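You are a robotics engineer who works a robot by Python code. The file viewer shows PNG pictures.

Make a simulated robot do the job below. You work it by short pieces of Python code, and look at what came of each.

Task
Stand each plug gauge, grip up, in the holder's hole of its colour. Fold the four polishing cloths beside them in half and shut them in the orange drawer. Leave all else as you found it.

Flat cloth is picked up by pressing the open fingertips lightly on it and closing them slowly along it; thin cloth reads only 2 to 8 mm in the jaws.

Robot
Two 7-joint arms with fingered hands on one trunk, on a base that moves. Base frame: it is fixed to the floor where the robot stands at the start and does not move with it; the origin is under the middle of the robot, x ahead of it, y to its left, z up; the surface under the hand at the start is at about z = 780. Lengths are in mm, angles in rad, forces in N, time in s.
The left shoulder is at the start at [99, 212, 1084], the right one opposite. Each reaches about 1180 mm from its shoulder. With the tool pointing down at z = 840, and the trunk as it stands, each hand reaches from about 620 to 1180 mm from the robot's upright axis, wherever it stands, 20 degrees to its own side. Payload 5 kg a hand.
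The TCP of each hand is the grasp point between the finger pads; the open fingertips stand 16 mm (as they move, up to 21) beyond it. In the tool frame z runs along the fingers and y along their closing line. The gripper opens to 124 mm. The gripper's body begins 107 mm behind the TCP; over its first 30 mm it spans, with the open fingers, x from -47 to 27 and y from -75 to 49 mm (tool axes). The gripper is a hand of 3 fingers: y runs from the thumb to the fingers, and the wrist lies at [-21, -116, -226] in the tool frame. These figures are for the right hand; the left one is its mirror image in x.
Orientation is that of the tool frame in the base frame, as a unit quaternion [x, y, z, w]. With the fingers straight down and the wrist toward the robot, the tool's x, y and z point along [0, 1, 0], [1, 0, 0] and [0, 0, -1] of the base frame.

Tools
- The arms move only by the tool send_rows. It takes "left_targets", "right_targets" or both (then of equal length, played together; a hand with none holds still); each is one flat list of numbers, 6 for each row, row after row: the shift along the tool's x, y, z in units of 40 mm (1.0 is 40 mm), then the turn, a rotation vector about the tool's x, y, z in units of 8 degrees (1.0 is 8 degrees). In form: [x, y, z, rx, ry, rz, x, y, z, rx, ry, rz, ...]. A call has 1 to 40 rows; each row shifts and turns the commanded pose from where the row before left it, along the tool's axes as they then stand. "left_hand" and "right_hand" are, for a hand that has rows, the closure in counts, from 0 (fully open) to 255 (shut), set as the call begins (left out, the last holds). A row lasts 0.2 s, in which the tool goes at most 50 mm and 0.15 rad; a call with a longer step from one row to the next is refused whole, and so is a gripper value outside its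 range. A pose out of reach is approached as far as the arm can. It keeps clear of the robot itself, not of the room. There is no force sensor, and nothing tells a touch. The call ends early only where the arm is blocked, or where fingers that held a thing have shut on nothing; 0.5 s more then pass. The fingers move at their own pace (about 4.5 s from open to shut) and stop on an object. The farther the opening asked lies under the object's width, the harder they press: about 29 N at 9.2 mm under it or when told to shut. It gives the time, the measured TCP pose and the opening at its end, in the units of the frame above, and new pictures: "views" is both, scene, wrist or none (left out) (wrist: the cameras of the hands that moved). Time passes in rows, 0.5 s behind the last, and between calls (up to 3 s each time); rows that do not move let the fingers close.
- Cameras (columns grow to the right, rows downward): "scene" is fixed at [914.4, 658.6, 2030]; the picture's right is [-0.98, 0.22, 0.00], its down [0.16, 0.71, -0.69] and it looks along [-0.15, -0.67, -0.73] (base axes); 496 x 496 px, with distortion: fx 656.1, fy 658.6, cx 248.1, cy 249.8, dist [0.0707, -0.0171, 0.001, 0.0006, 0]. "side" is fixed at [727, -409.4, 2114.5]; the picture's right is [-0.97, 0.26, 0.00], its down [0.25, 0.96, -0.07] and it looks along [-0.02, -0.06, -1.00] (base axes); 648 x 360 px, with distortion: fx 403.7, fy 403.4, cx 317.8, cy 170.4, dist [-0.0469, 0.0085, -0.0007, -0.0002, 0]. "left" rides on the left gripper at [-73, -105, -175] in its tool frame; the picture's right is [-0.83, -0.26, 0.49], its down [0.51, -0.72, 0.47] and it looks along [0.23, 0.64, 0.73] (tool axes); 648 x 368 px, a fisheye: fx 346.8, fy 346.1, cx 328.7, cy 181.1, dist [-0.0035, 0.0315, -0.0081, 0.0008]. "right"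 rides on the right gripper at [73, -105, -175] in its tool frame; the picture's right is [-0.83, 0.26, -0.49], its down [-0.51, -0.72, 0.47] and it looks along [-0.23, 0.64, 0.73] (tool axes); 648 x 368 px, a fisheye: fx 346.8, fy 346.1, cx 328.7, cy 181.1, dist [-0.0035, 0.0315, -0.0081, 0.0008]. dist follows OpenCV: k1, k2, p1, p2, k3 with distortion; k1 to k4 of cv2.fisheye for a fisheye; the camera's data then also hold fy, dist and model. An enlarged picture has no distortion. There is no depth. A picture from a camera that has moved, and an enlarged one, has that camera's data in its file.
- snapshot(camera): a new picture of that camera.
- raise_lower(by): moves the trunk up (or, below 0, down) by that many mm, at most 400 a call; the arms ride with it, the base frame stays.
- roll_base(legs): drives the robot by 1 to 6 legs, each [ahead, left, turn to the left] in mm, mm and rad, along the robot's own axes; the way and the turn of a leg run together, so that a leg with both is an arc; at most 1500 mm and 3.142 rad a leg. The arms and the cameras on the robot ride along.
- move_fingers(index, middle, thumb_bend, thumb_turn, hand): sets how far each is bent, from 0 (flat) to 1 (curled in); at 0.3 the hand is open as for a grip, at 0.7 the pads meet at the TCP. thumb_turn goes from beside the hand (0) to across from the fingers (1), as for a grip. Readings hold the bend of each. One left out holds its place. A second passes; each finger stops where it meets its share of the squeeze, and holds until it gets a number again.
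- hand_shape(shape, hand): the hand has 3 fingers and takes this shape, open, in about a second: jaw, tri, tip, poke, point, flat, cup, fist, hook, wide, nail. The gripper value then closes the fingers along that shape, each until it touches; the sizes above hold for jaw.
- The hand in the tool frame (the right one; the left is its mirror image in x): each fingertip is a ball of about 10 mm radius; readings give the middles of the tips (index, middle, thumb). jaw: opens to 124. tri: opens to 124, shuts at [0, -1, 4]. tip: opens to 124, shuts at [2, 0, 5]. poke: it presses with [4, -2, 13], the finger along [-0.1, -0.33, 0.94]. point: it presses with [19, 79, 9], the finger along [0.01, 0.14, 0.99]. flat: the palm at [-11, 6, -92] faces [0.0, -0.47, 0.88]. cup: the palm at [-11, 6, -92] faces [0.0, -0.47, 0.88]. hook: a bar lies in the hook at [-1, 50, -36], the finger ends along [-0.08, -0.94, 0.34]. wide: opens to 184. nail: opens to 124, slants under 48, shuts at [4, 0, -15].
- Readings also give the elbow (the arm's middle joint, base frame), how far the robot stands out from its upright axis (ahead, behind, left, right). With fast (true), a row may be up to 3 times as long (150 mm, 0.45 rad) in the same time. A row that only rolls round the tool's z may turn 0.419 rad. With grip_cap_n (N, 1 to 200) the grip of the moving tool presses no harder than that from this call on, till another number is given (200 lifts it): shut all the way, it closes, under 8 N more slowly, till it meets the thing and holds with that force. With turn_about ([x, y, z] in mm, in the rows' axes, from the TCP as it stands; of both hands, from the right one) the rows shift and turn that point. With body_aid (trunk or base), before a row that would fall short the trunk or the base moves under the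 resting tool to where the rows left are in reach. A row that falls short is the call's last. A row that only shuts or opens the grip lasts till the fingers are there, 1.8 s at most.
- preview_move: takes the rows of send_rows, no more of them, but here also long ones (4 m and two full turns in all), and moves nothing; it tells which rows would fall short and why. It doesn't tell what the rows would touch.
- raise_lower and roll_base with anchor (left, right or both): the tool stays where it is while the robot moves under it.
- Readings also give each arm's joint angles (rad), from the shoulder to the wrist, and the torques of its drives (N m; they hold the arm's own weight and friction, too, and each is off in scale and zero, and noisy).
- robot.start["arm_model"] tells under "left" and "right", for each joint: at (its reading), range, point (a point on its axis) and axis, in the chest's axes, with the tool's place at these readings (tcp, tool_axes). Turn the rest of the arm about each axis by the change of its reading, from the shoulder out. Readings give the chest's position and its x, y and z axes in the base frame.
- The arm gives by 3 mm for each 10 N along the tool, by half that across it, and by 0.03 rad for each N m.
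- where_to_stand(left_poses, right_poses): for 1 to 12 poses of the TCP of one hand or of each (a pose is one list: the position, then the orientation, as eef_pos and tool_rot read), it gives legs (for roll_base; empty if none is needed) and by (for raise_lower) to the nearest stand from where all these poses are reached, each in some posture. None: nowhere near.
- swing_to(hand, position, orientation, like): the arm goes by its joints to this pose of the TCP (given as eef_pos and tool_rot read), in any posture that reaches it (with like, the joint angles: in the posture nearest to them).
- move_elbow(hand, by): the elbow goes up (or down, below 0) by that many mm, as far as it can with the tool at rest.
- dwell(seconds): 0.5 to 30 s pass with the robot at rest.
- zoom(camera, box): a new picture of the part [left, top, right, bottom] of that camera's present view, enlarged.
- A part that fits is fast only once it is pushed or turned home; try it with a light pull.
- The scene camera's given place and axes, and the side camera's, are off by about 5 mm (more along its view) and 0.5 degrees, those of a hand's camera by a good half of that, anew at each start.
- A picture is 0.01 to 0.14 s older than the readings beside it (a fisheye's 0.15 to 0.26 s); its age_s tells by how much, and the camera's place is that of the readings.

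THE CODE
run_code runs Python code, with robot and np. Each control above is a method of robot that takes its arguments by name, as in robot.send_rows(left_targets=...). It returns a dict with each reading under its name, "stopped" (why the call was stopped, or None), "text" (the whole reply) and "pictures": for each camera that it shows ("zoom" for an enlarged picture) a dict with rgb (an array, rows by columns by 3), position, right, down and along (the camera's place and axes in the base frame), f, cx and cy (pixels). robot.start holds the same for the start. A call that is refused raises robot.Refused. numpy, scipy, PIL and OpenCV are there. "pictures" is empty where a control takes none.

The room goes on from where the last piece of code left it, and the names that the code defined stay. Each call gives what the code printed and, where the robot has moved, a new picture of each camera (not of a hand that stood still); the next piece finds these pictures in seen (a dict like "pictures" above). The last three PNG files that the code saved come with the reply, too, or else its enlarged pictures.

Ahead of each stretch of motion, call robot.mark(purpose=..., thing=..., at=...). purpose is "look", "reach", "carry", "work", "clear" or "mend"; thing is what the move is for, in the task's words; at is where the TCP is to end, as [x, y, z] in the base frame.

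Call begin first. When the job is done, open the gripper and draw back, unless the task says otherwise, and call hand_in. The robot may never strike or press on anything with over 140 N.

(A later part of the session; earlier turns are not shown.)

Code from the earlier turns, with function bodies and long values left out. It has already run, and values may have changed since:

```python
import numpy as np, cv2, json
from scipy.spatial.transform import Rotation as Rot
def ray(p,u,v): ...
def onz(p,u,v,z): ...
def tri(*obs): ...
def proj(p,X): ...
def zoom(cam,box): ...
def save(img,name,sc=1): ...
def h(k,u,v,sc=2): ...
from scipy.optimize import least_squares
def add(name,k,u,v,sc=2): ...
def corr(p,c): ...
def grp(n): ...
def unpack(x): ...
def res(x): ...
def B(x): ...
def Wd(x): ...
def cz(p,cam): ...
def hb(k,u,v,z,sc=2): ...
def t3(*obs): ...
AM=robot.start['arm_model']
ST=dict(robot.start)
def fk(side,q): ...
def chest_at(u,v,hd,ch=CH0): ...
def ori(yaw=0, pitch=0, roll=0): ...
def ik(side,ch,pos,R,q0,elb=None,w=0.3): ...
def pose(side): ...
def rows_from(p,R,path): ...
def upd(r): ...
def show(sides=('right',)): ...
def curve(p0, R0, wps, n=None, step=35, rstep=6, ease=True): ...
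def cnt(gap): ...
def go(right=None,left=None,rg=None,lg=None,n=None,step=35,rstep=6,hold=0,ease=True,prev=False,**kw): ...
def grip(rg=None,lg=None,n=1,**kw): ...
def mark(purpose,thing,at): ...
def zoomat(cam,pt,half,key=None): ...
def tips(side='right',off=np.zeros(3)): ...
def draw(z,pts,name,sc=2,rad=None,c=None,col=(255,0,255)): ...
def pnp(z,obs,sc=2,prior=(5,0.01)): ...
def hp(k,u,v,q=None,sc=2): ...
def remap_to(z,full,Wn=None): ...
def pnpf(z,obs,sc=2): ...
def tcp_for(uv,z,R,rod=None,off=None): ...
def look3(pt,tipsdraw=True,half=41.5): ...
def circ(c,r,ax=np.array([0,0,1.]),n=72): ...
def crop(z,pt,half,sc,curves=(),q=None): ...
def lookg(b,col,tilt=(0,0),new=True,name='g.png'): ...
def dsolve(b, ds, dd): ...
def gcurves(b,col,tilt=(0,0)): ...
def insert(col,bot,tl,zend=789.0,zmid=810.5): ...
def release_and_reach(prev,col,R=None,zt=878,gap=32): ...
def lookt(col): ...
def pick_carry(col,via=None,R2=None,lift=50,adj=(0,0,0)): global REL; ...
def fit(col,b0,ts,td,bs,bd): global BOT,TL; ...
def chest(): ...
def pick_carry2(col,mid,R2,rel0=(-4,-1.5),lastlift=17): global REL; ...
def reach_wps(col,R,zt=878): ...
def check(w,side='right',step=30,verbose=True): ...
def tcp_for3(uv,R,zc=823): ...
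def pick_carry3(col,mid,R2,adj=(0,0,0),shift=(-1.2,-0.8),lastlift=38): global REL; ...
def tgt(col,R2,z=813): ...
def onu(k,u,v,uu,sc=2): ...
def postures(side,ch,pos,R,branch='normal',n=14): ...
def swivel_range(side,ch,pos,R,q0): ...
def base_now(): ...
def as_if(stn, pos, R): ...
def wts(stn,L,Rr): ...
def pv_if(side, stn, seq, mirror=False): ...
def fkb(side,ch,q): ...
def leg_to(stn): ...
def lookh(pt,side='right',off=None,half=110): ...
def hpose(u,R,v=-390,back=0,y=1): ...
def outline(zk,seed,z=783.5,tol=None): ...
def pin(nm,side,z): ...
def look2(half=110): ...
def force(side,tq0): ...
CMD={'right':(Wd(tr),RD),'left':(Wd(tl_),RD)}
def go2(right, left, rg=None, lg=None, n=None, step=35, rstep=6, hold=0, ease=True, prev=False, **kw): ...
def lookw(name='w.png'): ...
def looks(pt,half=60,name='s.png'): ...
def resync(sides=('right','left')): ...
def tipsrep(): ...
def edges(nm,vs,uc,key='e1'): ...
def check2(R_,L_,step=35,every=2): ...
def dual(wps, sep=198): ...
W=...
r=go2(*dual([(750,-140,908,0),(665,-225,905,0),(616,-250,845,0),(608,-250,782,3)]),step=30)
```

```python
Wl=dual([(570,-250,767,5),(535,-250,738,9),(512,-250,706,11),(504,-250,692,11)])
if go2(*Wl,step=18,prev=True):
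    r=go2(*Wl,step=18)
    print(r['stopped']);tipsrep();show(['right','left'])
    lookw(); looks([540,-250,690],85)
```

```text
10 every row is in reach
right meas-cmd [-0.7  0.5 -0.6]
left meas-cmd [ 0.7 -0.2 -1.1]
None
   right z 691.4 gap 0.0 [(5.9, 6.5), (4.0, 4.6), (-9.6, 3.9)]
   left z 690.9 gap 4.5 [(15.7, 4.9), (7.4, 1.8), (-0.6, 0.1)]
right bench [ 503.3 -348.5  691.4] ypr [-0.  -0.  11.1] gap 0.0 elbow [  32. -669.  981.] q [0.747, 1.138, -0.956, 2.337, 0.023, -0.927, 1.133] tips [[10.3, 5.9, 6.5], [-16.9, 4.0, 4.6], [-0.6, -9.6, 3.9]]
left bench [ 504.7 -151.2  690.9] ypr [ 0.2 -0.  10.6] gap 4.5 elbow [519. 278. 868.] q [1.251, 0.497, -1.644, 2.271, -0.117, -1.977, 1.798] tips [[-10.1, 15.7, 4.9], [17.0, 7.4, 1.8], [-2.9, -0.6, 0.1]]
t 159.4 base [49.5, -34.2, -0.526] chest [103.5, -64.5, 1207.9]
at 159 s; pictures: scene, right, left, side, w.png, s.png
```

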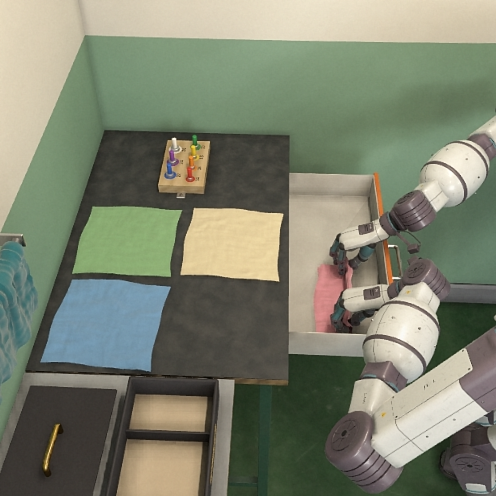

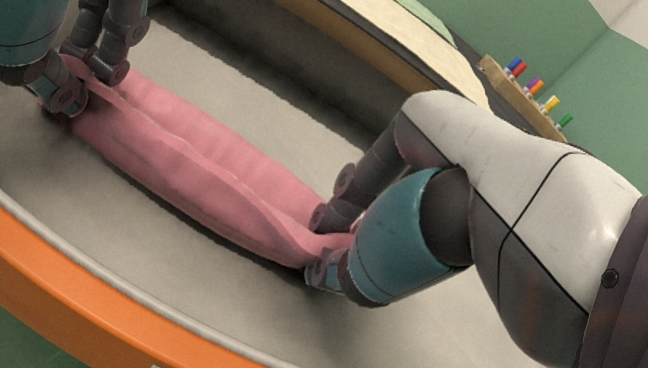

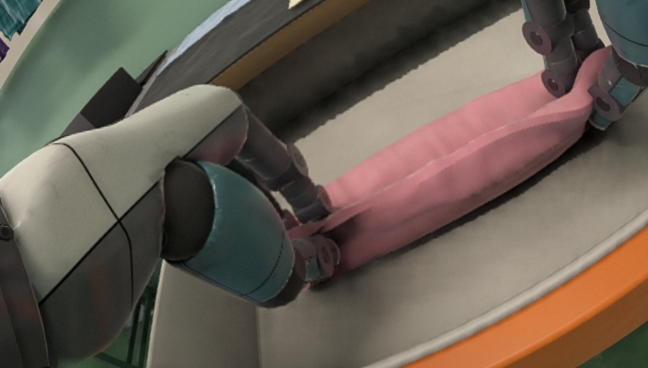

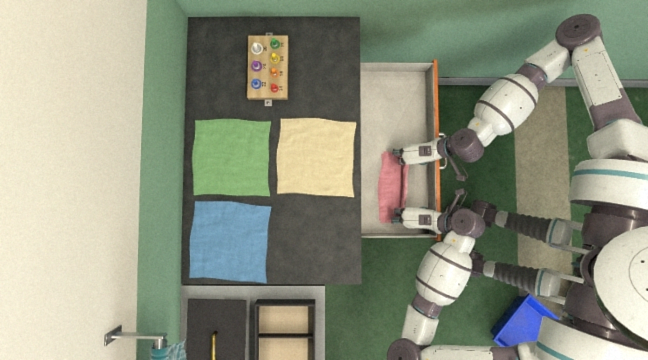

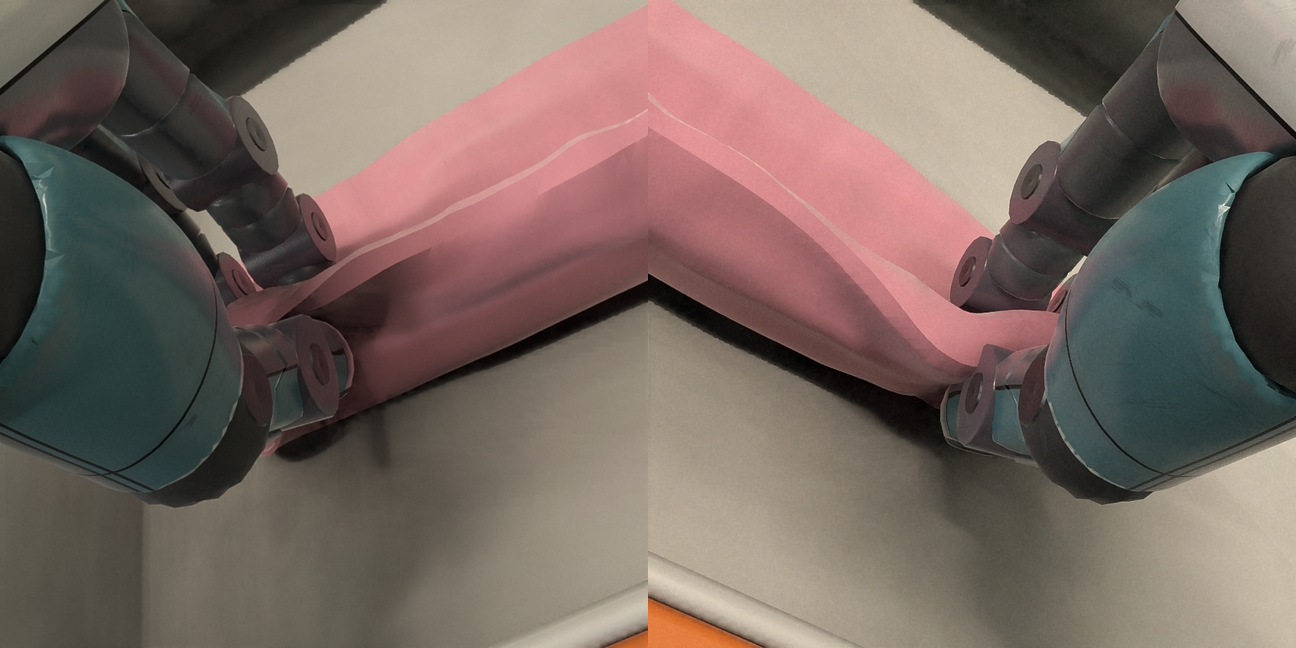

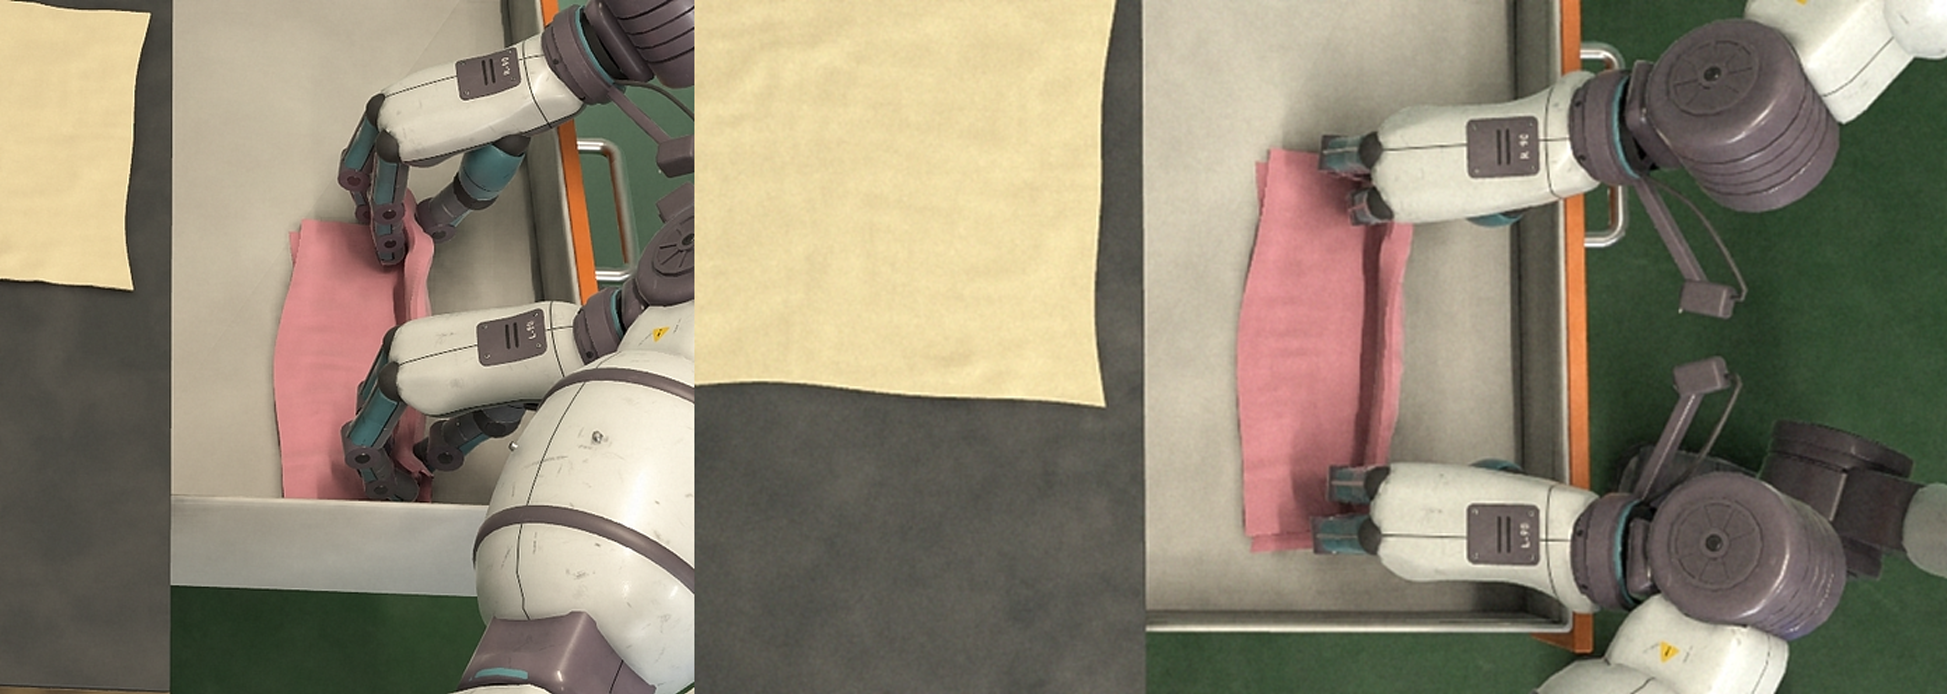

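```python
mark('clear','pink polishing cloth',[494,-349,694])
r=go2(*dual([(492,-250,693,8)]),rg=cnt(42),lg=cnt(42),n=6,hold=1)
print(r['stopped']);tipsrep();show(['right','left'])
lookw(); looks([520,-250,690],70)
```

```text
right meas-cmd [-0.7  0.4 -1.3]
left meas-cmd [ 0.7 -0.3 -1.4]
None
   right z 691.7 gap 42.5 [(31.1, 3.7), (31.1, 4.5), (-32.2, 3.1)]
   left z 691.6 gap 41.3 [(29.4, 4.5), (30.9, 4.9), (-32.3, 3.8)]
right bench [ 491.3 -348.6  691.7] ypr [-0.2 -0.1  8.3] gap 42.5 elbow [  33. -673.  987.] q [0.759, 1.152, -0.963, 2.356, 0.082, -0.96, 1.107] tips [[8.8, 31.1, 3.7], [-15.6, 31.1, 4.5], [0.5, -32.2, 3.1]]
left bench [ 492.7 -151.3  691.6] ypr [ 0.2 -0.1  8. ] gap 41.3 elbow [518. 277. 867.] q [1.246, 0.496, -1.634, 2.286, -0.075, -1.983, 1.806] tips [[-8.5, 29.4, 4.5], [16.0, 30.9, 4.9], [0.0, -32.3, 3.8]]
t 161.0 base [49.5, -34.2, -0.526] chest [103.7, -64.7, 1207.7]
at 161 s; pictures: scene, right, left, side, w.png, s.png
```

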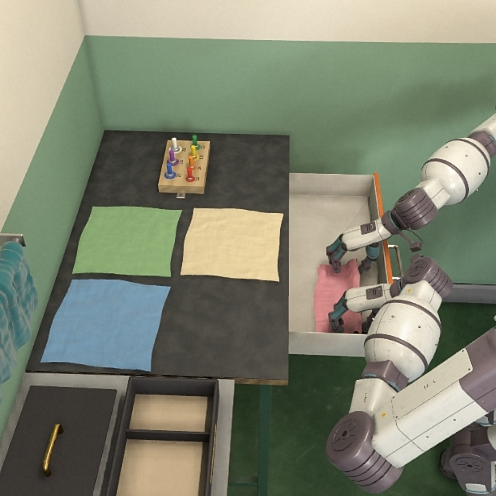

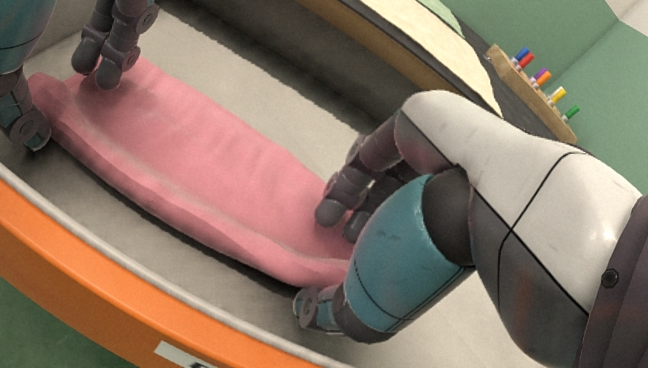

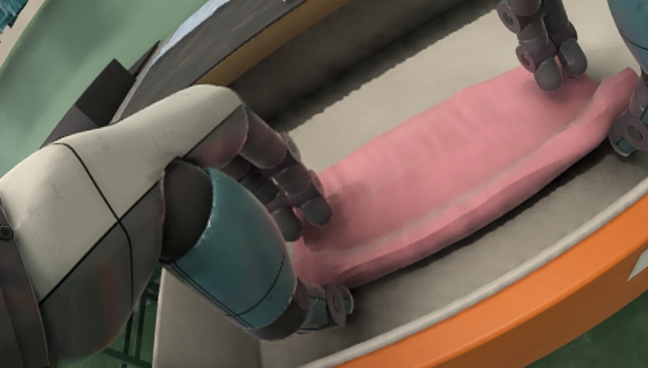

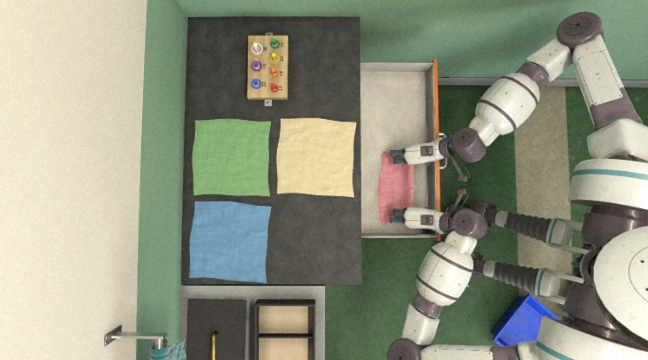

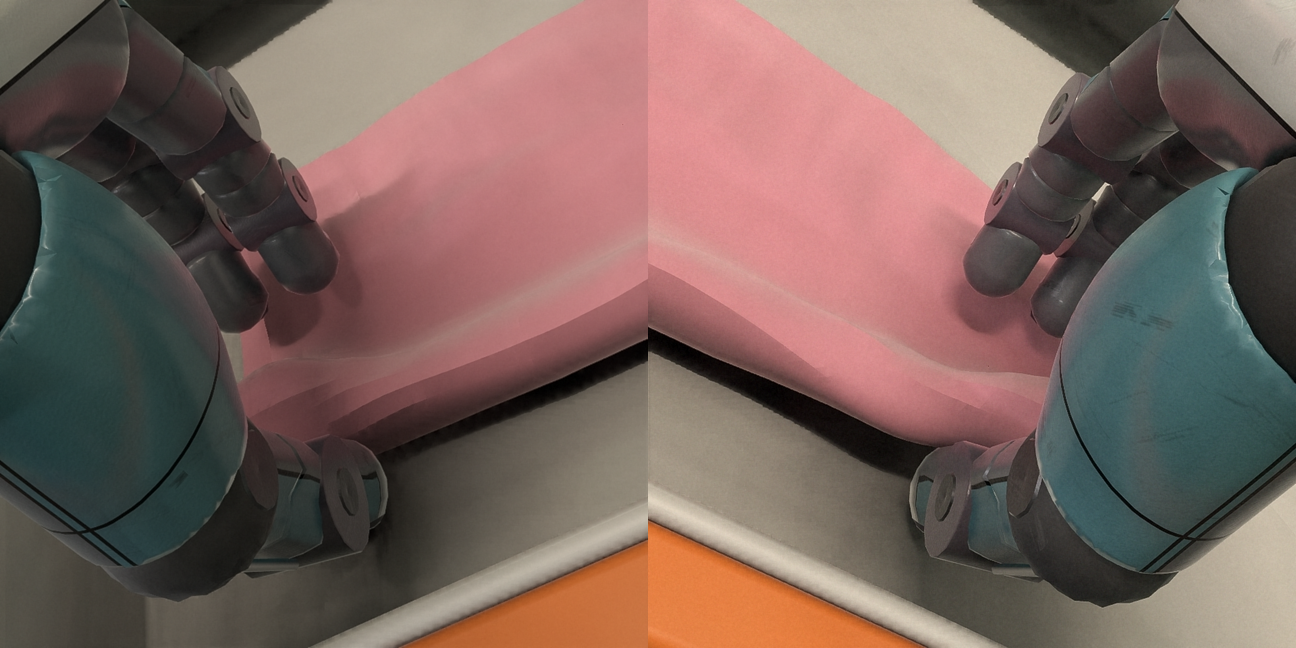

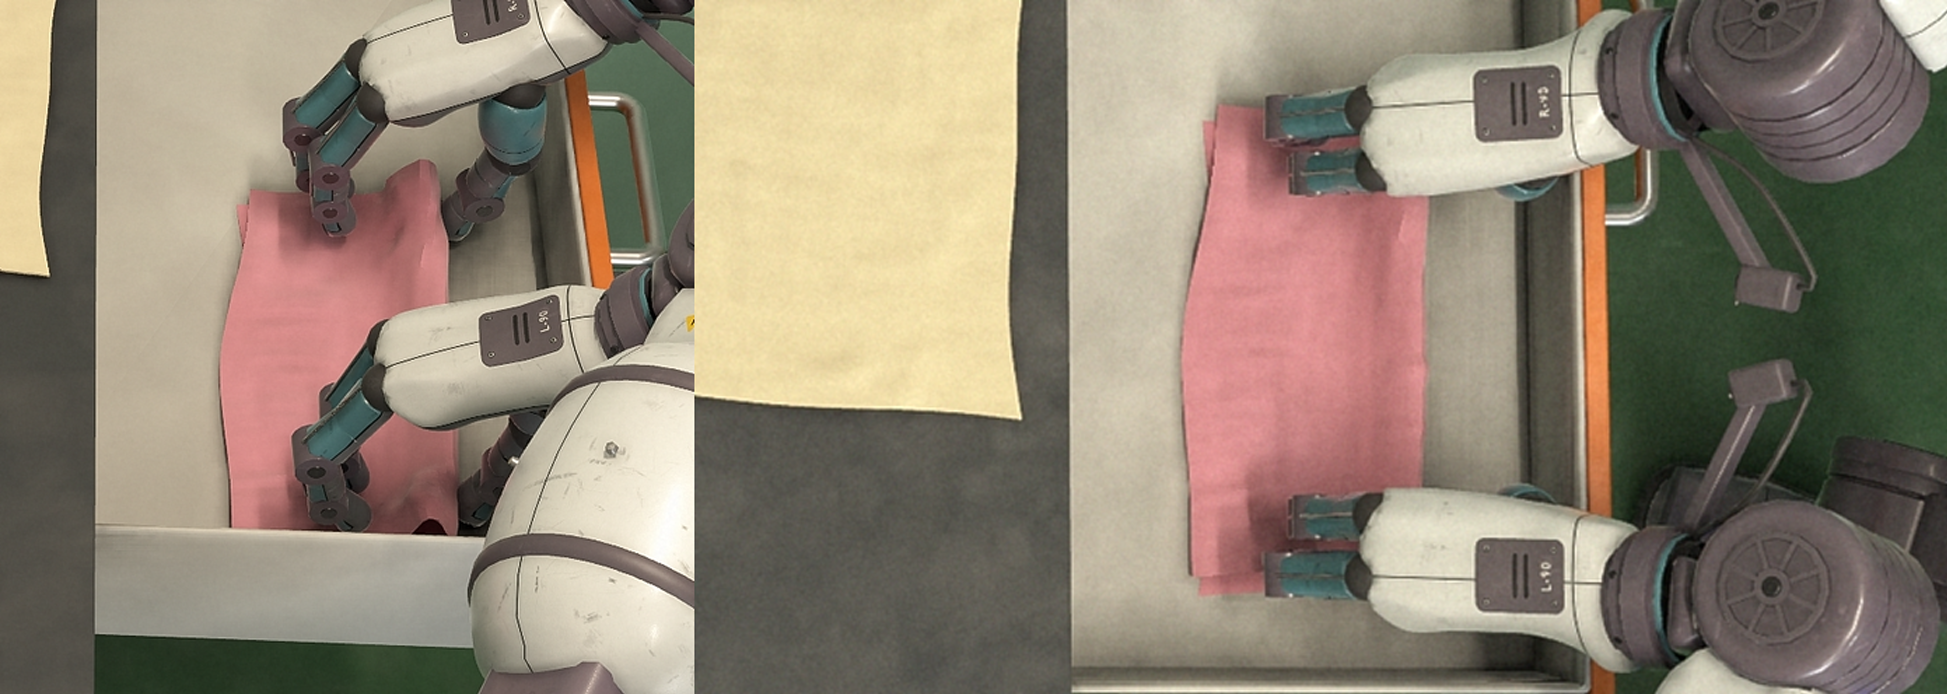

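```python
W=[(488,-250,730,8),(520,-255,800,4),(680,-310,860,0),(805,-347,830,0),(805,-347,795,0),(795,-355,897,0),(700,-480,905,0),(616,-520,845,0),(608,-520,782,3),(570,-520,767,5),(535,-520,738,9),(504,-520,692,11),(492,-520,693,8)]
check2(*dual(W),step=45,every=3)
```

```text
30 every row is in reach
r 0 [ 489. -349.  706.] [ 0.77  1.17 -0.96  2.38  0.12 -0.98  1.1 ] 0.0 [  34. -677.  995.] [ 343. -370.  913.]
r 3 [ 500. -351.  772.] [ 0.9   1.19 -0.91  2.46  0.33 -1.09  1.03] 0.0 [  53. -688. 1017.] [ 362. -372.  984.]
r 6 [ 571. -370.  833.] [ 1.13  1.1  -0.86  2.35  0.65 -1.22  0.86] 0.0 [ 117. -685. 1013.] [ 446. -391. 1054.]
r 9 [ 700. -415.  859.] [ 1.33  0.93 -0.86  2.01  0.82 -1.26  0.64] 0.0 [ 211. -661. 1000.] [ 584. -436. 1085.]
r 12 [ 805. -446.  813.] [ 1.4   0.77 -0.91  1.67  0.82 -1.16  0.47] 0.0 [ 278. -622.  980.] [ 689. -467. 1038.]
r 15 [ 793. -456.  898.] [ 1.48  0.81 -0.86  1.74  0.9  -1.27  0.47] 0.0 [ 280. -639. 1014.] [ 677. -477. 1123.]
r 18 [ 713. -568.  905.] [ 1.38  1.06 -0.78  1.81  1.08 -1.16  0.33] 0.0 [ 173. -691. 1049.] [ 597. -589. 1130.]
r 21 [ 616. -619.  844.] [ 1.17  1.31 -0.78  1.9   1.15 -0.91  0.31] 0.0 [  63. -713. 1094.] [ 499. -640. 1069.]
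r 24 [ 558. -619.  759.] [ 0.94  1.44 -0.84  1.97  0.92 -0.53  0.5 ] 0.0 [   9. -714. 1125.] [ 418. -640.  971.]
r 27 [ 508. -619.  694.] [ 0.69  1.48 -0.81  1.97  0.42 -0.3   0.94] 0.0 [ -13. -711. 1133.] [ 352. -640.  894.]
r 29 [ 492. -619.  693.] [ 0.7   1.51 -0.83  1.99  0.51 -0.32  0.88] 0.0 [ -16. -712. 1146.] [ 346. -640.  900.]
l 0 [ 489. -151.  706.] [ 1.04  0.48 -1.43  2.32 -0.22 -1.99  1.58] 0.0 [455. 288. 818.] [ 343. -130.  914.]
l 3 [ 500. -153.  772.] [ 0.71  0.28 -0.98  2.4  -0.44 -1.99  1.04] 0.0 [319. 237. 741.] [ 362. -131.  984.]
l 6 [ 571. -172.  833.] [ 0.7  -0.   -0.66  2.33 -0.48 -1.99  0.64] 0.0 [290. 111. 732.] [ 446. -150. 1054.]
l 9 [ 700. -217.  859.] [ 0.93 -0.11 -0.49  2.04 -0.37 -1.93  0.56] 0.0 [377.  42. 773.] [ 584. -196. 1085.]
l 12 [ 805. -248.  813.] [ 1.03 -0.12 -0.42  1.72 -0.31 -1.71  0.59] 0.0 [419.  29. 798.] [ 689. -227. 1039.]
l 15 [ 793. -258.  898.] [ 1.13 -0.16 -0.42  1.78 -0.32 -1.87  0.55] 0.0 [447.   0. 828.] [ 677. -237. 1123.]
l 18 [ 713. -370.  905.] [ 1.12 -0.31 -0.58  1.71 -0.44 -1.92  0.68] 0.0 [412. -68. 841.] [ 597. -349. 1130.]
l 21 [ 616. -421.  844.] [ 0.97 -0.35 -0.75  1.72 -0.53 -1.9   0.82] 0.0 [345. -74. 811.] [ 499. -400. 1069.]
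l 24 [ 558. -421.  759.] [ 0.81 -0.27 -0.92  1.74 -0.65 -1.77  0.97] 0.0 [293. -26. 769.] [ 418. -400.  971.]
l 27 [ 508. -421.  694.] [ 0.72 -0.22 -1.04  1.7  -0.75 -1.69  1.12] 0.0 [257.   8. 749.] [ 353. -400.  894.]
l 29 [ 492. -421.  693.] [ 0.7  -0.23 -1.04  1.72 -0.73 -1.72  1.1 ] 0.0 [247.   5. 749.] [ 346. -400.  900.]
at 161 s; pictures: scene, side
```

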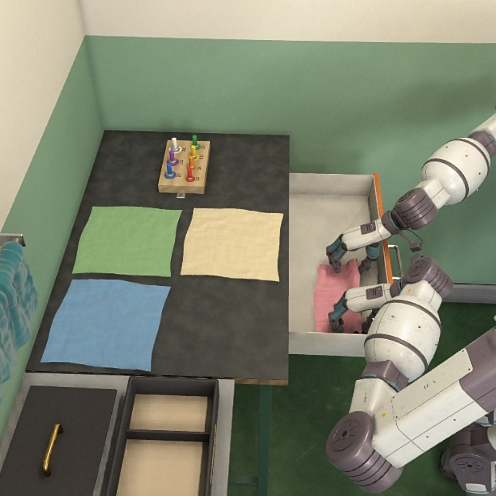

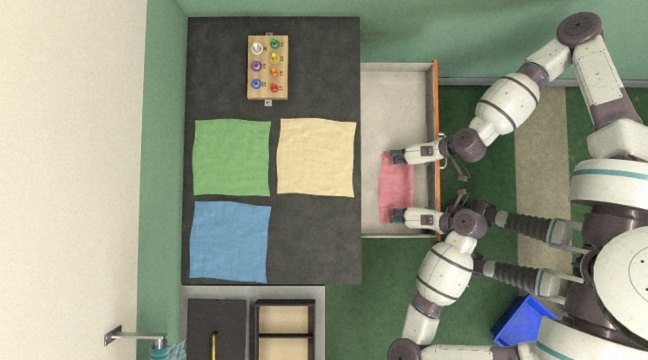

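```python
def swmap(side,pos,R,ch=None,zs=range(740,1240,50),q0=None):
    ch=ch or chest();q=np.array(ST[side+'_joint angles']) if q0 is None else q0
    lim=np.array(AM[side]['range']).copy();lim[5]=[-2.6,2.6]
    pc=ch[1].T@(Wd(pos)-ch[0]);Rc=ch[1].T@R
    np.set_printoptions(precision=2);print(side,pos)
    for z in zs:
        def f(x):
            p,Rr,pts,_=fk(side,x)
            return list(p-pc)+list(300*Rot.from_matrix(Rr@Rc.T).as_rotvec())+[0.1*((ch[0]+ch[1]@pts[3])[2]-z)]+list(0.05*(x-q))
        s=least_squares(f,np.clip(q,lim[:,0]+.03,lim[:,1]-.03),bounds=(lim[:,0]+.02,lim[:,1]-.02));p,Rr,pts,_=fk(side,s.x)
        print('  ',z,s.x,round(np.linalg.norm(s.fun[:6]),1),B(ch[0]+ch[1]@pts[3]).round())
    np.set_printoptions(precision=1)
for pos,p in [([490,-151,730],8),([560,-170,810],0),([808,-247,795],0),([795,-256,897],0),([700,-380,905],0),([616,-421,845],0),([504,-421,692],11)]:
    swmap('left',pos,ori(0,p),zs=range(780,1200,70))
```

```text
left [490, -151, 730]
   780 [ 0.88  0.43 -1.24  2.35 -0.34 -1.99  1.36] 0.0 [394. 282. 780.]
   850 [ 1.18  0.48 -1.52  2.35 -0.1  -2.05  1.68] 0.0 [501. 275. 850.]
   920 [ 1.43  0.47 -1.75  2.35  0.1  -2.05  1.95] 0.0 [571. 250. 920.]
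   990 [ 1.65  0.41 -1.94  2.35  0.28 -2.01  2.19] 0.0 [619. 214. 990.]
   1060 [ 1.84  0.33 -2.11  2.35  0.43 -1.94  2.4 ] 0.0 [ 649.  167. 1060.]
   1130 [ 2.    0.21 -2.26  2.35  0.56 -1.84  2.6 ] 0.0 [ 662.  112. 1130.]
left [560, -170, 810]
   780 [ 0.95  0.29 -0.92  2.32 -0.1  -2.09  1.12] 0.0 [421. 213. 780.]
   850 [ 1.18  0.42 -1.14  2.32  0.15 -2.09  1.44] 0.0 [509. 248. 850.]
   920 [ 1.39  0.49 -1.34  2.32  0.34 -2.03  1.67] 0.0 [569. 261. 920.]
   990 [ 1.6   0.51 -1.53  2.32  0.49 -1.96  1.87] 0.0 [612. 259. 990.]
   1060 [ 1.79  0.5  -1.71  2.32  0.6  -1.86  2.03] 0.0 [ 642.  247. 1060.]
   1130 [ 1.97  0.47 -1.89  2.32  0.7  -1.76  2.17] 0.0 [ 660.  226. 1130.]
left [808, -247, 795]
   780 [ 0.98 -0.18 -0.35  1.71 -0.38 -1.65  0.52] 0.1 [392.   7. 792.]
   850 [ 1.22  0.2  -0.79  1.71  0.07 -1.72  1.  ] 0.0 [520. 145. 850.]
   920 [ 1.42  0.34 -1.06  1.71  0.31 -1.68  1.25] 0.0 [580. 191. 920.]
   990 [ 1.6   0.41 -1.31  1.71  0.48 -1.6   1.44] 0.0 [620. 210. 990.]
   1060 [ 1.78  0.43 -1.54  1.71  0.63 -1.5   1.59] 0.0 [ 647.  213. 1060.]
   1130 [ 1.96  0.42 -1.77  1.71  0.75 -1.39  1.73] 0.0 [ 663.  203. 1130.]
left [795, -256, 897]
   780 [ 1.09 -0.23 -0.35  1.78 -0.4  -1.84  0.46] 0.4 [424. -27. 825.]
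   850 [ 1.23  0.03 -0.59  1.78 -0.08 -1.91  0.78] 0.0 [506.  69. 850.]
   920 [ 1.42  0.24 -0.88  1.78  0.26 -1.88  1.11] 0.0 [580. 147. 920.]
   990 [ 1.6   0.35 -1.11  1.78  0.48 -1.8   1.32] 0.0 [622. 184. 990.]
   1060 [ 1.77  0.41 -1.33  1.78  0.64 -1.71  1.48] 0.0 [ 648.  203. 1060.]
   1130 [ 1.94  0.43 -1.54  1.78  0.78 -1.59  1.61] 0.0 [ 663.  208. 1130.]
left [700, -380, 905]
   780 [ 1.07 -0.38 -0.55  1.71 -0.53 -1.89  0.63] 0.5 [382. -91. 840.]
   850 [ 1.18 -0.23 -0.69  1.71 -0.31 -1.97  0.82] 0.0 [446. -45. 850.]
   920 [ 1.44 -0.   -0.98  1.71  0.15 -2.    1.22] 0.0 [557.  30. 920.]
   990 [ 1.62  0.09 -1.19  1.71  0.42 -1.94  1.45] 0.0 [610.  61. 990.]
   1060 [ 1.79  0.14 -1.38  1.71  0.63 -1.84  1.63] 0.0 [ 641.   75. 1060.]
   1130 [ 1.95  0.16 -1.55  1.71  0.8  -1.73  1.76] 0.0 [ 657.   78. 1130.]
left [616, -421, 845]
   780 [ 0.95 -0.38 -0.72  1.72 -0.57 -1.88  0.78] 0.2 [331. -82. 811.]
   850 [ 1.22 -0.15 -0.99  1.72 -0.13 -2.01  1.16] 0.0 [466. -17. 850.]
   920 [ 1.45 -0.03 -1.21  1.72  0.22 -2.    1.47] 0.0 [551.  14. 920.]
   990 [ 1.64  0.02 -1.39  1.72  0.47 -1.93  1.68] 0.0 [599.  25. 990.]
   1060 [ 1.81  0.04 -1.55  1.72  0.66 -1.83  1.84] 0.0 [ 628.   25. 1060.]
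   1130 [ 1.97  0.03 -1.71  1.72  0.83 -1.71  1.97] 0.0 [ 641.   16. 1130.]
left [504, -421, 692]
   780 [ 0.99 -0.1  -1.29  1.7  -0.44 -1.87  1.4 ] 0.0 [382.  28. 780.]
   850 [ 1.28 -0.05 -1.55  1.7  -0.08 -1.95  1.71] 0.0 [487.  19. 850.]
   920 [ 1.49 -0.07 -1.73  1.7   0.19 -1.94  1.95] 0.0 [543.  -3. 920.]
   990 [ 1.67 -0.11 -1.89  1.7   0.42 -1.88  2.16] 0.0 [575. -33. 990.]
   1060 [ 1.83 -0.18 -2.04  1.7   0.62 -1.78  2.33] 0.0 [ 587.  -67. 1060.]
   1130 [ 1.99 -0.28 -2.18  1.7   0.8  -1.66  2.48] 0.0 [ 579. -107. 1130.]
at 161 s; pictures: none, as the robot has not moved
```

```python
r=upd(robot.move_elbow(hand='left',by=160));print(r['stopped'],r['text'][:200]);show(['right','left']);resync()
W=[(488,-250,730,8),(520,-255,800,4),(680,-310,860,0),(805,-347,830,0),(805,-347,795,0),(795,-355,897,0),(700,-480,905,0),(616,-520,845,0),(608,-520,782,3),(570,-520,767,5),(535,-520,738,9),(504,-520,692,11),(492,-520,693,8)]
check2(*dual(W),step=45,every=3)
```

```text
None time: 163.0
left_eef_pos: [436.8, -273.4, 692.0]
left_tool_rot: [0.79, 0.609, 0.043, 0.054]
left_finger_gap: 41.3
left_shape: jaw
left_bend: [0.57, 0.56, 0.57, 1.0]
left_fingertips: [[-8.5, 29.4, 4.5]
right bench [ 491.5 -348.3  692.2] ypr [-0.2 -0.1  8.3] gap 42.5 elbow [  33. -672.  987.] q [0.759, 1.15, -0.963, 2.356, 0.084, -0.962, 1.107] tips [[8.8, 31.1, 3.7], [-15.6, 31.1, 4.5], [0.5, -32.2, 3.1]]
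left bench [ 492.7 -151.   692. ] ypr [0.3 0.1 7.9] gap 41.3 elbow [ 636.  182. 1023.] q [1.747, 0.349, -2.11, 2.286, 0.333, -1.918, 2.353] tips [[-8.5, 29.4, 4.5], [16.0, 30.9, 4.9], [0.0, -32.3, 3.8]]
t 163.0 base [49.5, -34.2, -0.526] chest [103.7, -64.3, 1208.0]
30 every row is in reach
r 0 [ 489. -348.  705.] [ 0.77  1.17 -0.96  2.38  0.11 -0.98  1.1 ] 0.0 [  34. -676.  994.] [ 342. -369.  912.]
r 3 [ 500. -351.  771.] [ 0.9   1.2  -0.91  2.46  0.33 -1.09  1.03] 0.0 [  52. -688. 1018.] [ 361. -372.  984.]
r 6 [ 571. -370.  833.] [ 1.12  1.1  -0.86  2.35  0.65 -1.22  0.86] 0.0 [ 117. -685. 1013.] [ 445. -391. 1053.]
r 9 [ 699. -415.  859.] [ 1.33  0.93 -0.86  2.02  0.82 -1.26  0.64] 0.0 [ 211. -661. 1001.] [ 583. -436. 1085.]
r 12 [ 805. -446.  814.] [ 1.4   0.77 -0.9   1.67  0.82 -1.16  0.47] 0.0 [ 278. -622.  981.] [ 689. -467. 1039.]
r 15 [ 793. -456.  898.] [ 1.48  0.81 -0.86  1.74  0.9  -1.27  0.47] 0.0 [ 280. -638. 1014.] [ 677. -477. 1123.]
r 18 [ 713. -568.  905.] [ 1.38  1.06 -0.78  1.8   1.08 -1.16  0.33] 0.0 [ 173. -690. 1050.] [ 597. -589. 1130.]
r 21 [ 616. -619.  844.] [ 1.17  1.31 -0.78  1.9   1.15 -0.91  0.31] 0.0 [  63. -712. 1095.] [ 499. -640. 1069.]
r 24 [ 558. -619.  759.] [ 0.94  1.44 -0.84  1.97  0.92 -0.53  0.5 ] 0.0 [   9. -713. 1125.] [ 418. -640.  971.]
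r 27 [ 508. -619.  694.] [ 0.69  1.48 -0.81  1.97  0.42 -0.3   0.94] 0.0 [ -13. -711. 1133.] [ 353. -640.  894.]
r 29 [ 492. -619.  693.] [ 0.7   1.51 -0.83  1.99  0.51 -0.32  0.88] 0.0 [ -16. -712. 1146.] [ 346. -640.  900.]
l 0 [ 490. -151.  705.] [ 1.76  0.35 -2.1   2.31  0.35 -1.94  2.35] 0.0 [ 638.  181. 1028.] [ 344. -130.  913.]
l 3 [ 500. -153.  771.] [ 1.83  0.39 -1.98  2.4   0.49 -1.95  2.3 ] 0.0 [ 650.  195. 1066.] [ 361. -131.  983.]
l 6 [ 571. -172.  833.] [ 1.95  0.48 -1.83  2.33  0.68 -1.82  2.13] 0.0 [ 659.  231. 1126.] [ 445. -150. 1053.]
l 9 [ 699. -217.  859.] [ 2.02  0.49 -1.74  2.04  0.79 -1.6   1.87] 0.0 [ 662.  234. 1158.] [ 583. -196. 1085.]
l 12 [ 805. -248.  814.] [ 1.98  0.42 -1.76  1.72  0.77 -1.41  1.72] 0.0 [ 664.  205. 1138.] [ 689. -227. 1039.]
l 15 [ 793. -258.  898.] [ 2.07  0.42 -1.69  1.78  0.87 -1.51  1.69] 0.0 [ 667.  203. 1181.] [ 678. -236. 1123.]
l 18 [ 713. -370.  905.] [ 2.06  0.18 -1.67  1.71  0.9  -1.62  1.82] 0.0 [ 663.   87. 1178.] [ 597. -348. 1131.]
l 21 [ 616. -421.  844.] [ 1.98  0.02 -1.73  1.72  0.84 -1.7   1.99] 0.0 [ 641.   15. 1137.] [ 500. -400. 1069.]
l 24 [ 558. -421.  759.] [ 1.88 -0.07 -1.87  1.74  0.67 -1.75  2.16] 0.0 [ 618.  -21. 1086.] [ 418. -400.  971.]
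l 27 [ 508. -421.  694.] [ 1.79 -0.15 -1.99  1.7   0.56 -1.81  2.27] 0.0 [ 587.  -54. 1041.] [ 353. -400.  894.]
l 29 [ 492. -421.  693.] [ 1.77 -0.15 -1.97  1.72  0.59 -1.8   2.27] 0.0 [ 586.  -53. 1036.] [ 346. -400.  900.]
at 163 s; pictures: scene, side
```

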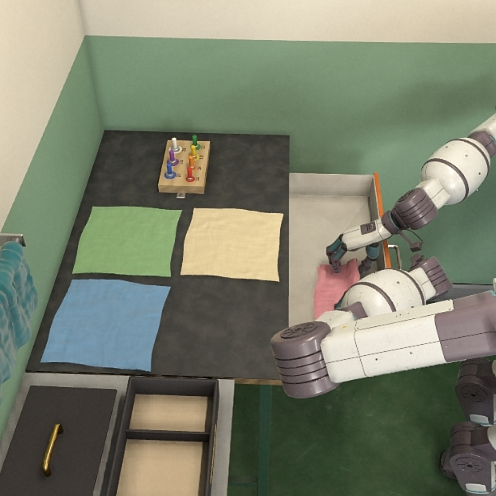

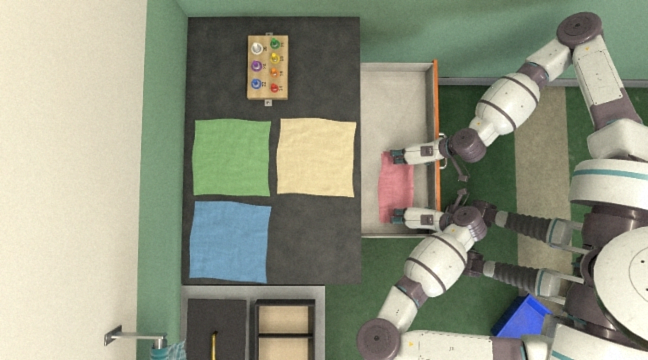

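```python
mark('clear','pink polishing cloth',[500,-350,780])
yr=pin('yellow','right',800)+[-6,2,0];yl=pin('yellow','left',800)+[-6,-2,0];print(yr,yl)
R1,L1=dual([(489,-250,725,8),(505,-252,785,5),(660,-305,850,0)])
R1+=[([yr[0]-8,yr[1]+2,825],ori(0,-0.5)),([yr[0],yr[1],800],ori(0,-0.5))]
L1+=[([yl[0]-8,yl[1]+2,825],ori(0,-0.5)),([yl[0],yl[1],800],ori(0,-0.5))]
mark('reach','yellow polishing cloth',[yr[0],yr[1],793])
r=go2(R1,L1,rg=cnt(96),lg=cnt(96),step=34)
print(r['stopped']);tipsrep();show(['right','left'])
TQ={s:np.array(ST[s+'_joint torques']) for s in ('right','left')}
lookw(); looks([530,-250,680],75)
```

```text
[ 797.1 -446.   797. ] [ 802.  -249.3  796. ]
right meas-cmd [ 0.9  0.5 -0.9]
left meas-cmd [-0.5 -0.7 -0.6]
None
   right z 799.1 gap 95.9 [(57.3, 5.0), (57.9, 5.0), (-59.0, 3.3)]
   left z 799.4 gap 97.2 [(57.2, 5.4), (58.4, 4.9), (-59.2, 3.9)]
right bench [ 798.  -445.5  799.1] ypr [ 0.   0.1 -0.9] gap 95.9 elbow [ 273. -622.  977.] q [1.388, 0.771, -0.916, 1.674, 0.82, -1.147, 0.469] tips [[8.5, 57.3, 5.0], [-15.4, 57.9, 5.0], [-0.8, -59.0, 3.3]]
left bench [ 801.5 -250.   799.4] ypr [-0.1 -0.2 -0.6] gap 97.2 elbow [ 665.  200. 1141.] q [1.991, 0.414, -1.798, 1.714, 0.784, -1.382, 1.744] tips [[-9.5, 57.2, 5.4], [16.5, 58.4, 4.9], [-0.2, -59.2, 3.9]]
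t 166.9 base [49.5, -34.2, -0.528] chest [103.6, -64.7, 1207.2]
at 167 s; pictures: scene, right, left, side, w.png, s.png
```

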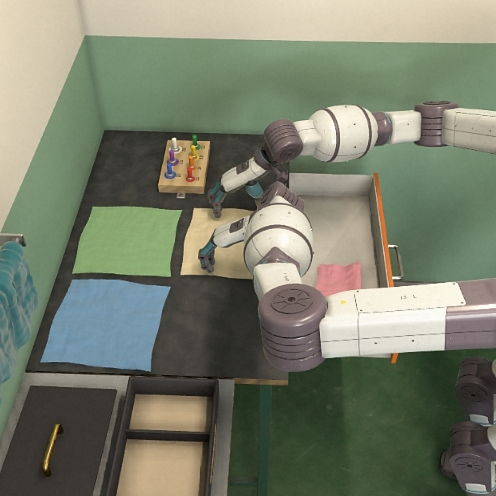

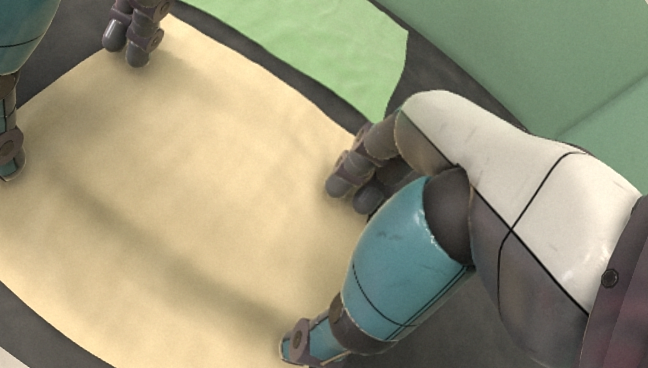

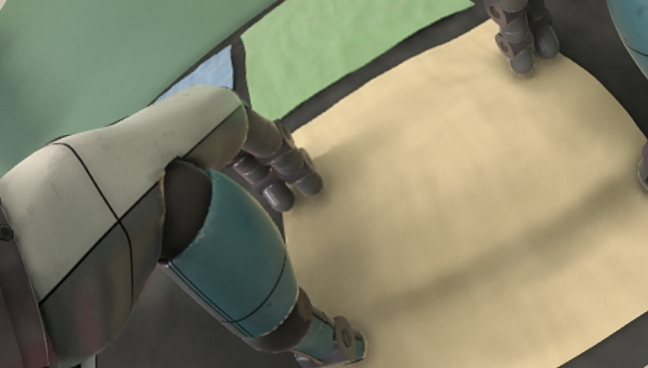

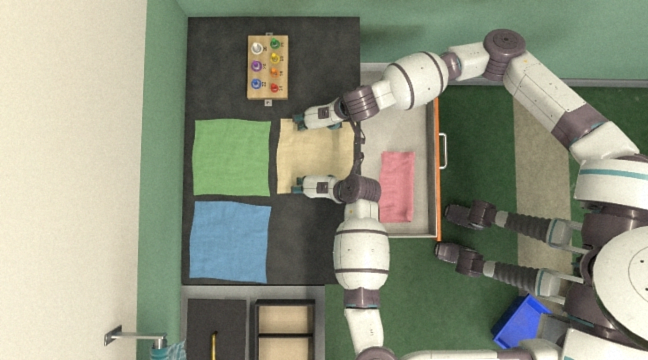

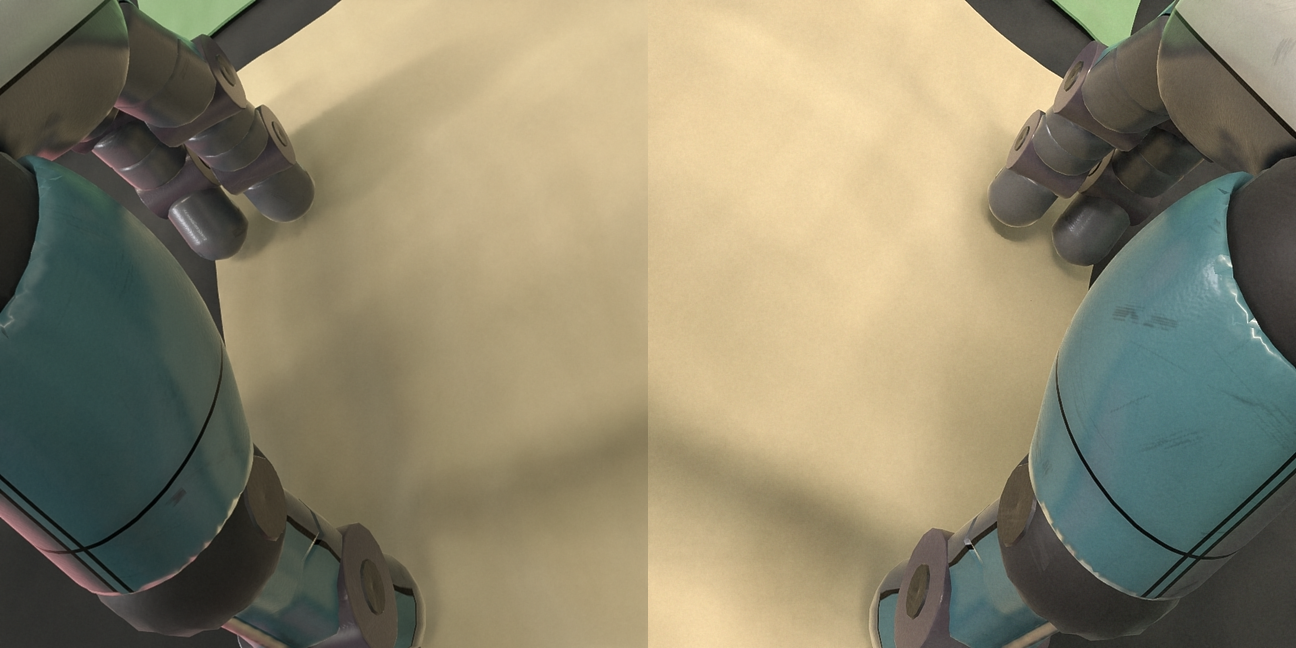

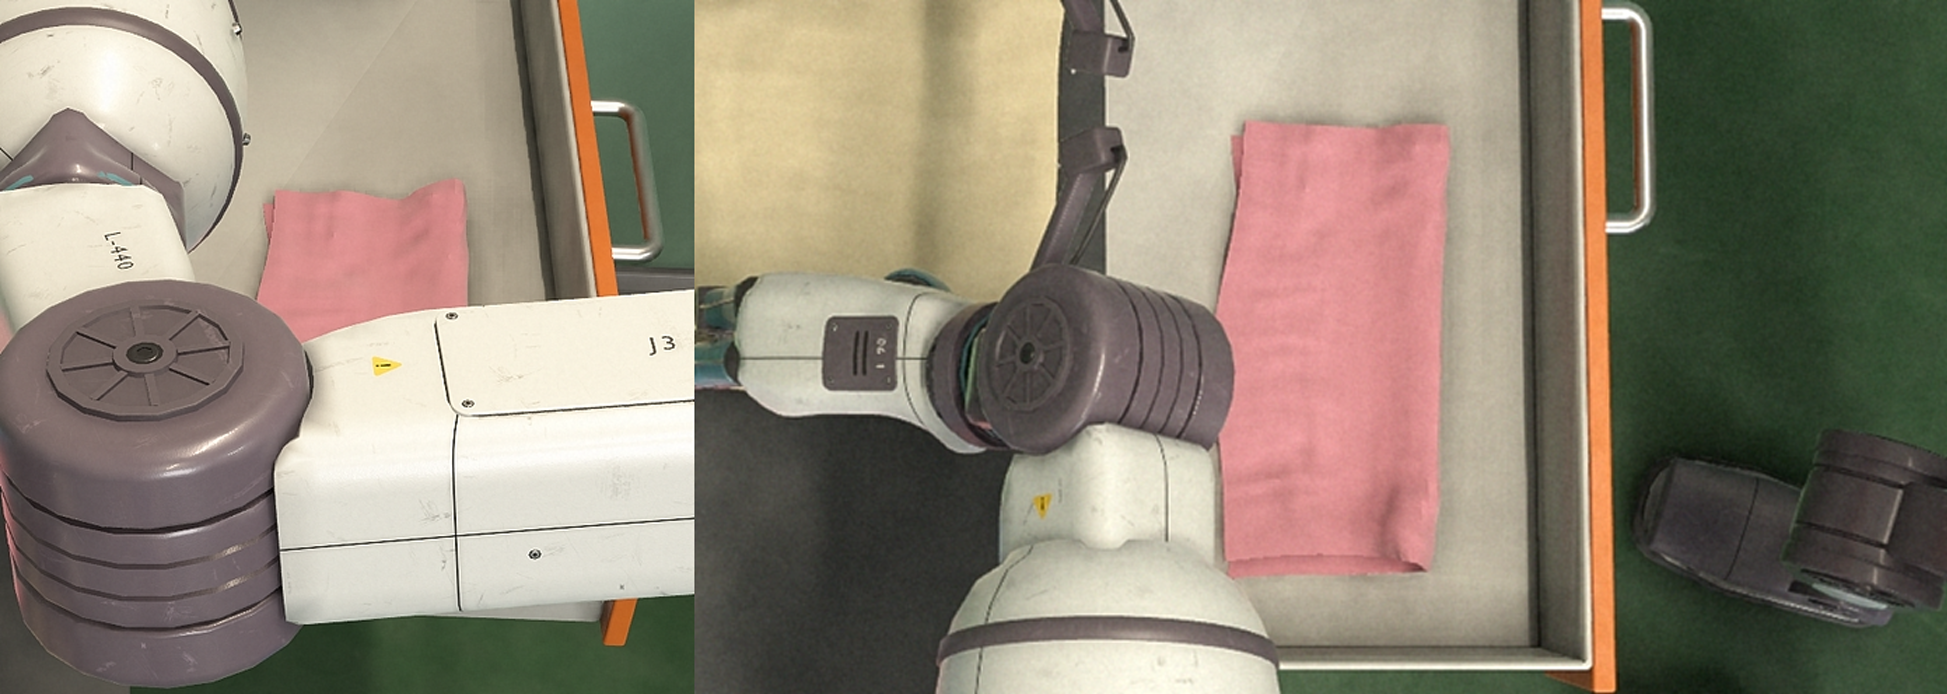

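```python
r=go2([([yr[0],yr[1],792.8],ori(0,-0.2))],[([yl[0],yl[1],792.3],ori(0,-0.4))],n=2)
print(r['stopped']);tipsrep();show(['right','left'])
for s in TQ: print(s,force(s,TQ[s]))
lookw()
```

```text
right meas-cmd [ 0.3 -0.   1.2]
left meas-cmd [-0.4 -0.6  2.1]
None
   right z 794.0 gap 95.9 [(57.3, 5.0), (57.9, 5.0), (-59.0, 3.3)]
   left z 794.4 gap 97.2 [(57.2, 5.4), (57.1, 4.1), (-59.2, 3.9)]
right bench [ 797.4 -446.   794. ] ypr [ 0.1  0.  -0. ] gap 95.9 elbow [ 270. -622.  974.] q [1.374, 0.773, -0.915, 1.676, 0.805, -1.126, 0.475] tips [[8.5, 57.3, 5.0], [-15.4, 57.9, 5.0], [-0.8, -59.0, 3.3]]
left bench [ 801.6 -249.9  794.4] ypr [-0.1 -0.2 -0.3] gap 97.2 elbow [ 664.  199. 1137.] q [1.983, 0.41, -1.799, 1.71, 0.77, -1.379, 1.749] tips [[-9.5, 57.2, 5.4], [16.1, 57.1, 4.1], [-0.2, -59.2, 3.9]]
t 167.7 base [49.5, -34.2, -0.528] chest [102.8, -64.0, 1207.6]
right [5.6 0.2 1.1]
left [1.2 0.  2.6]
at 168 s; pictures: scene, right, left, side, w.png
```

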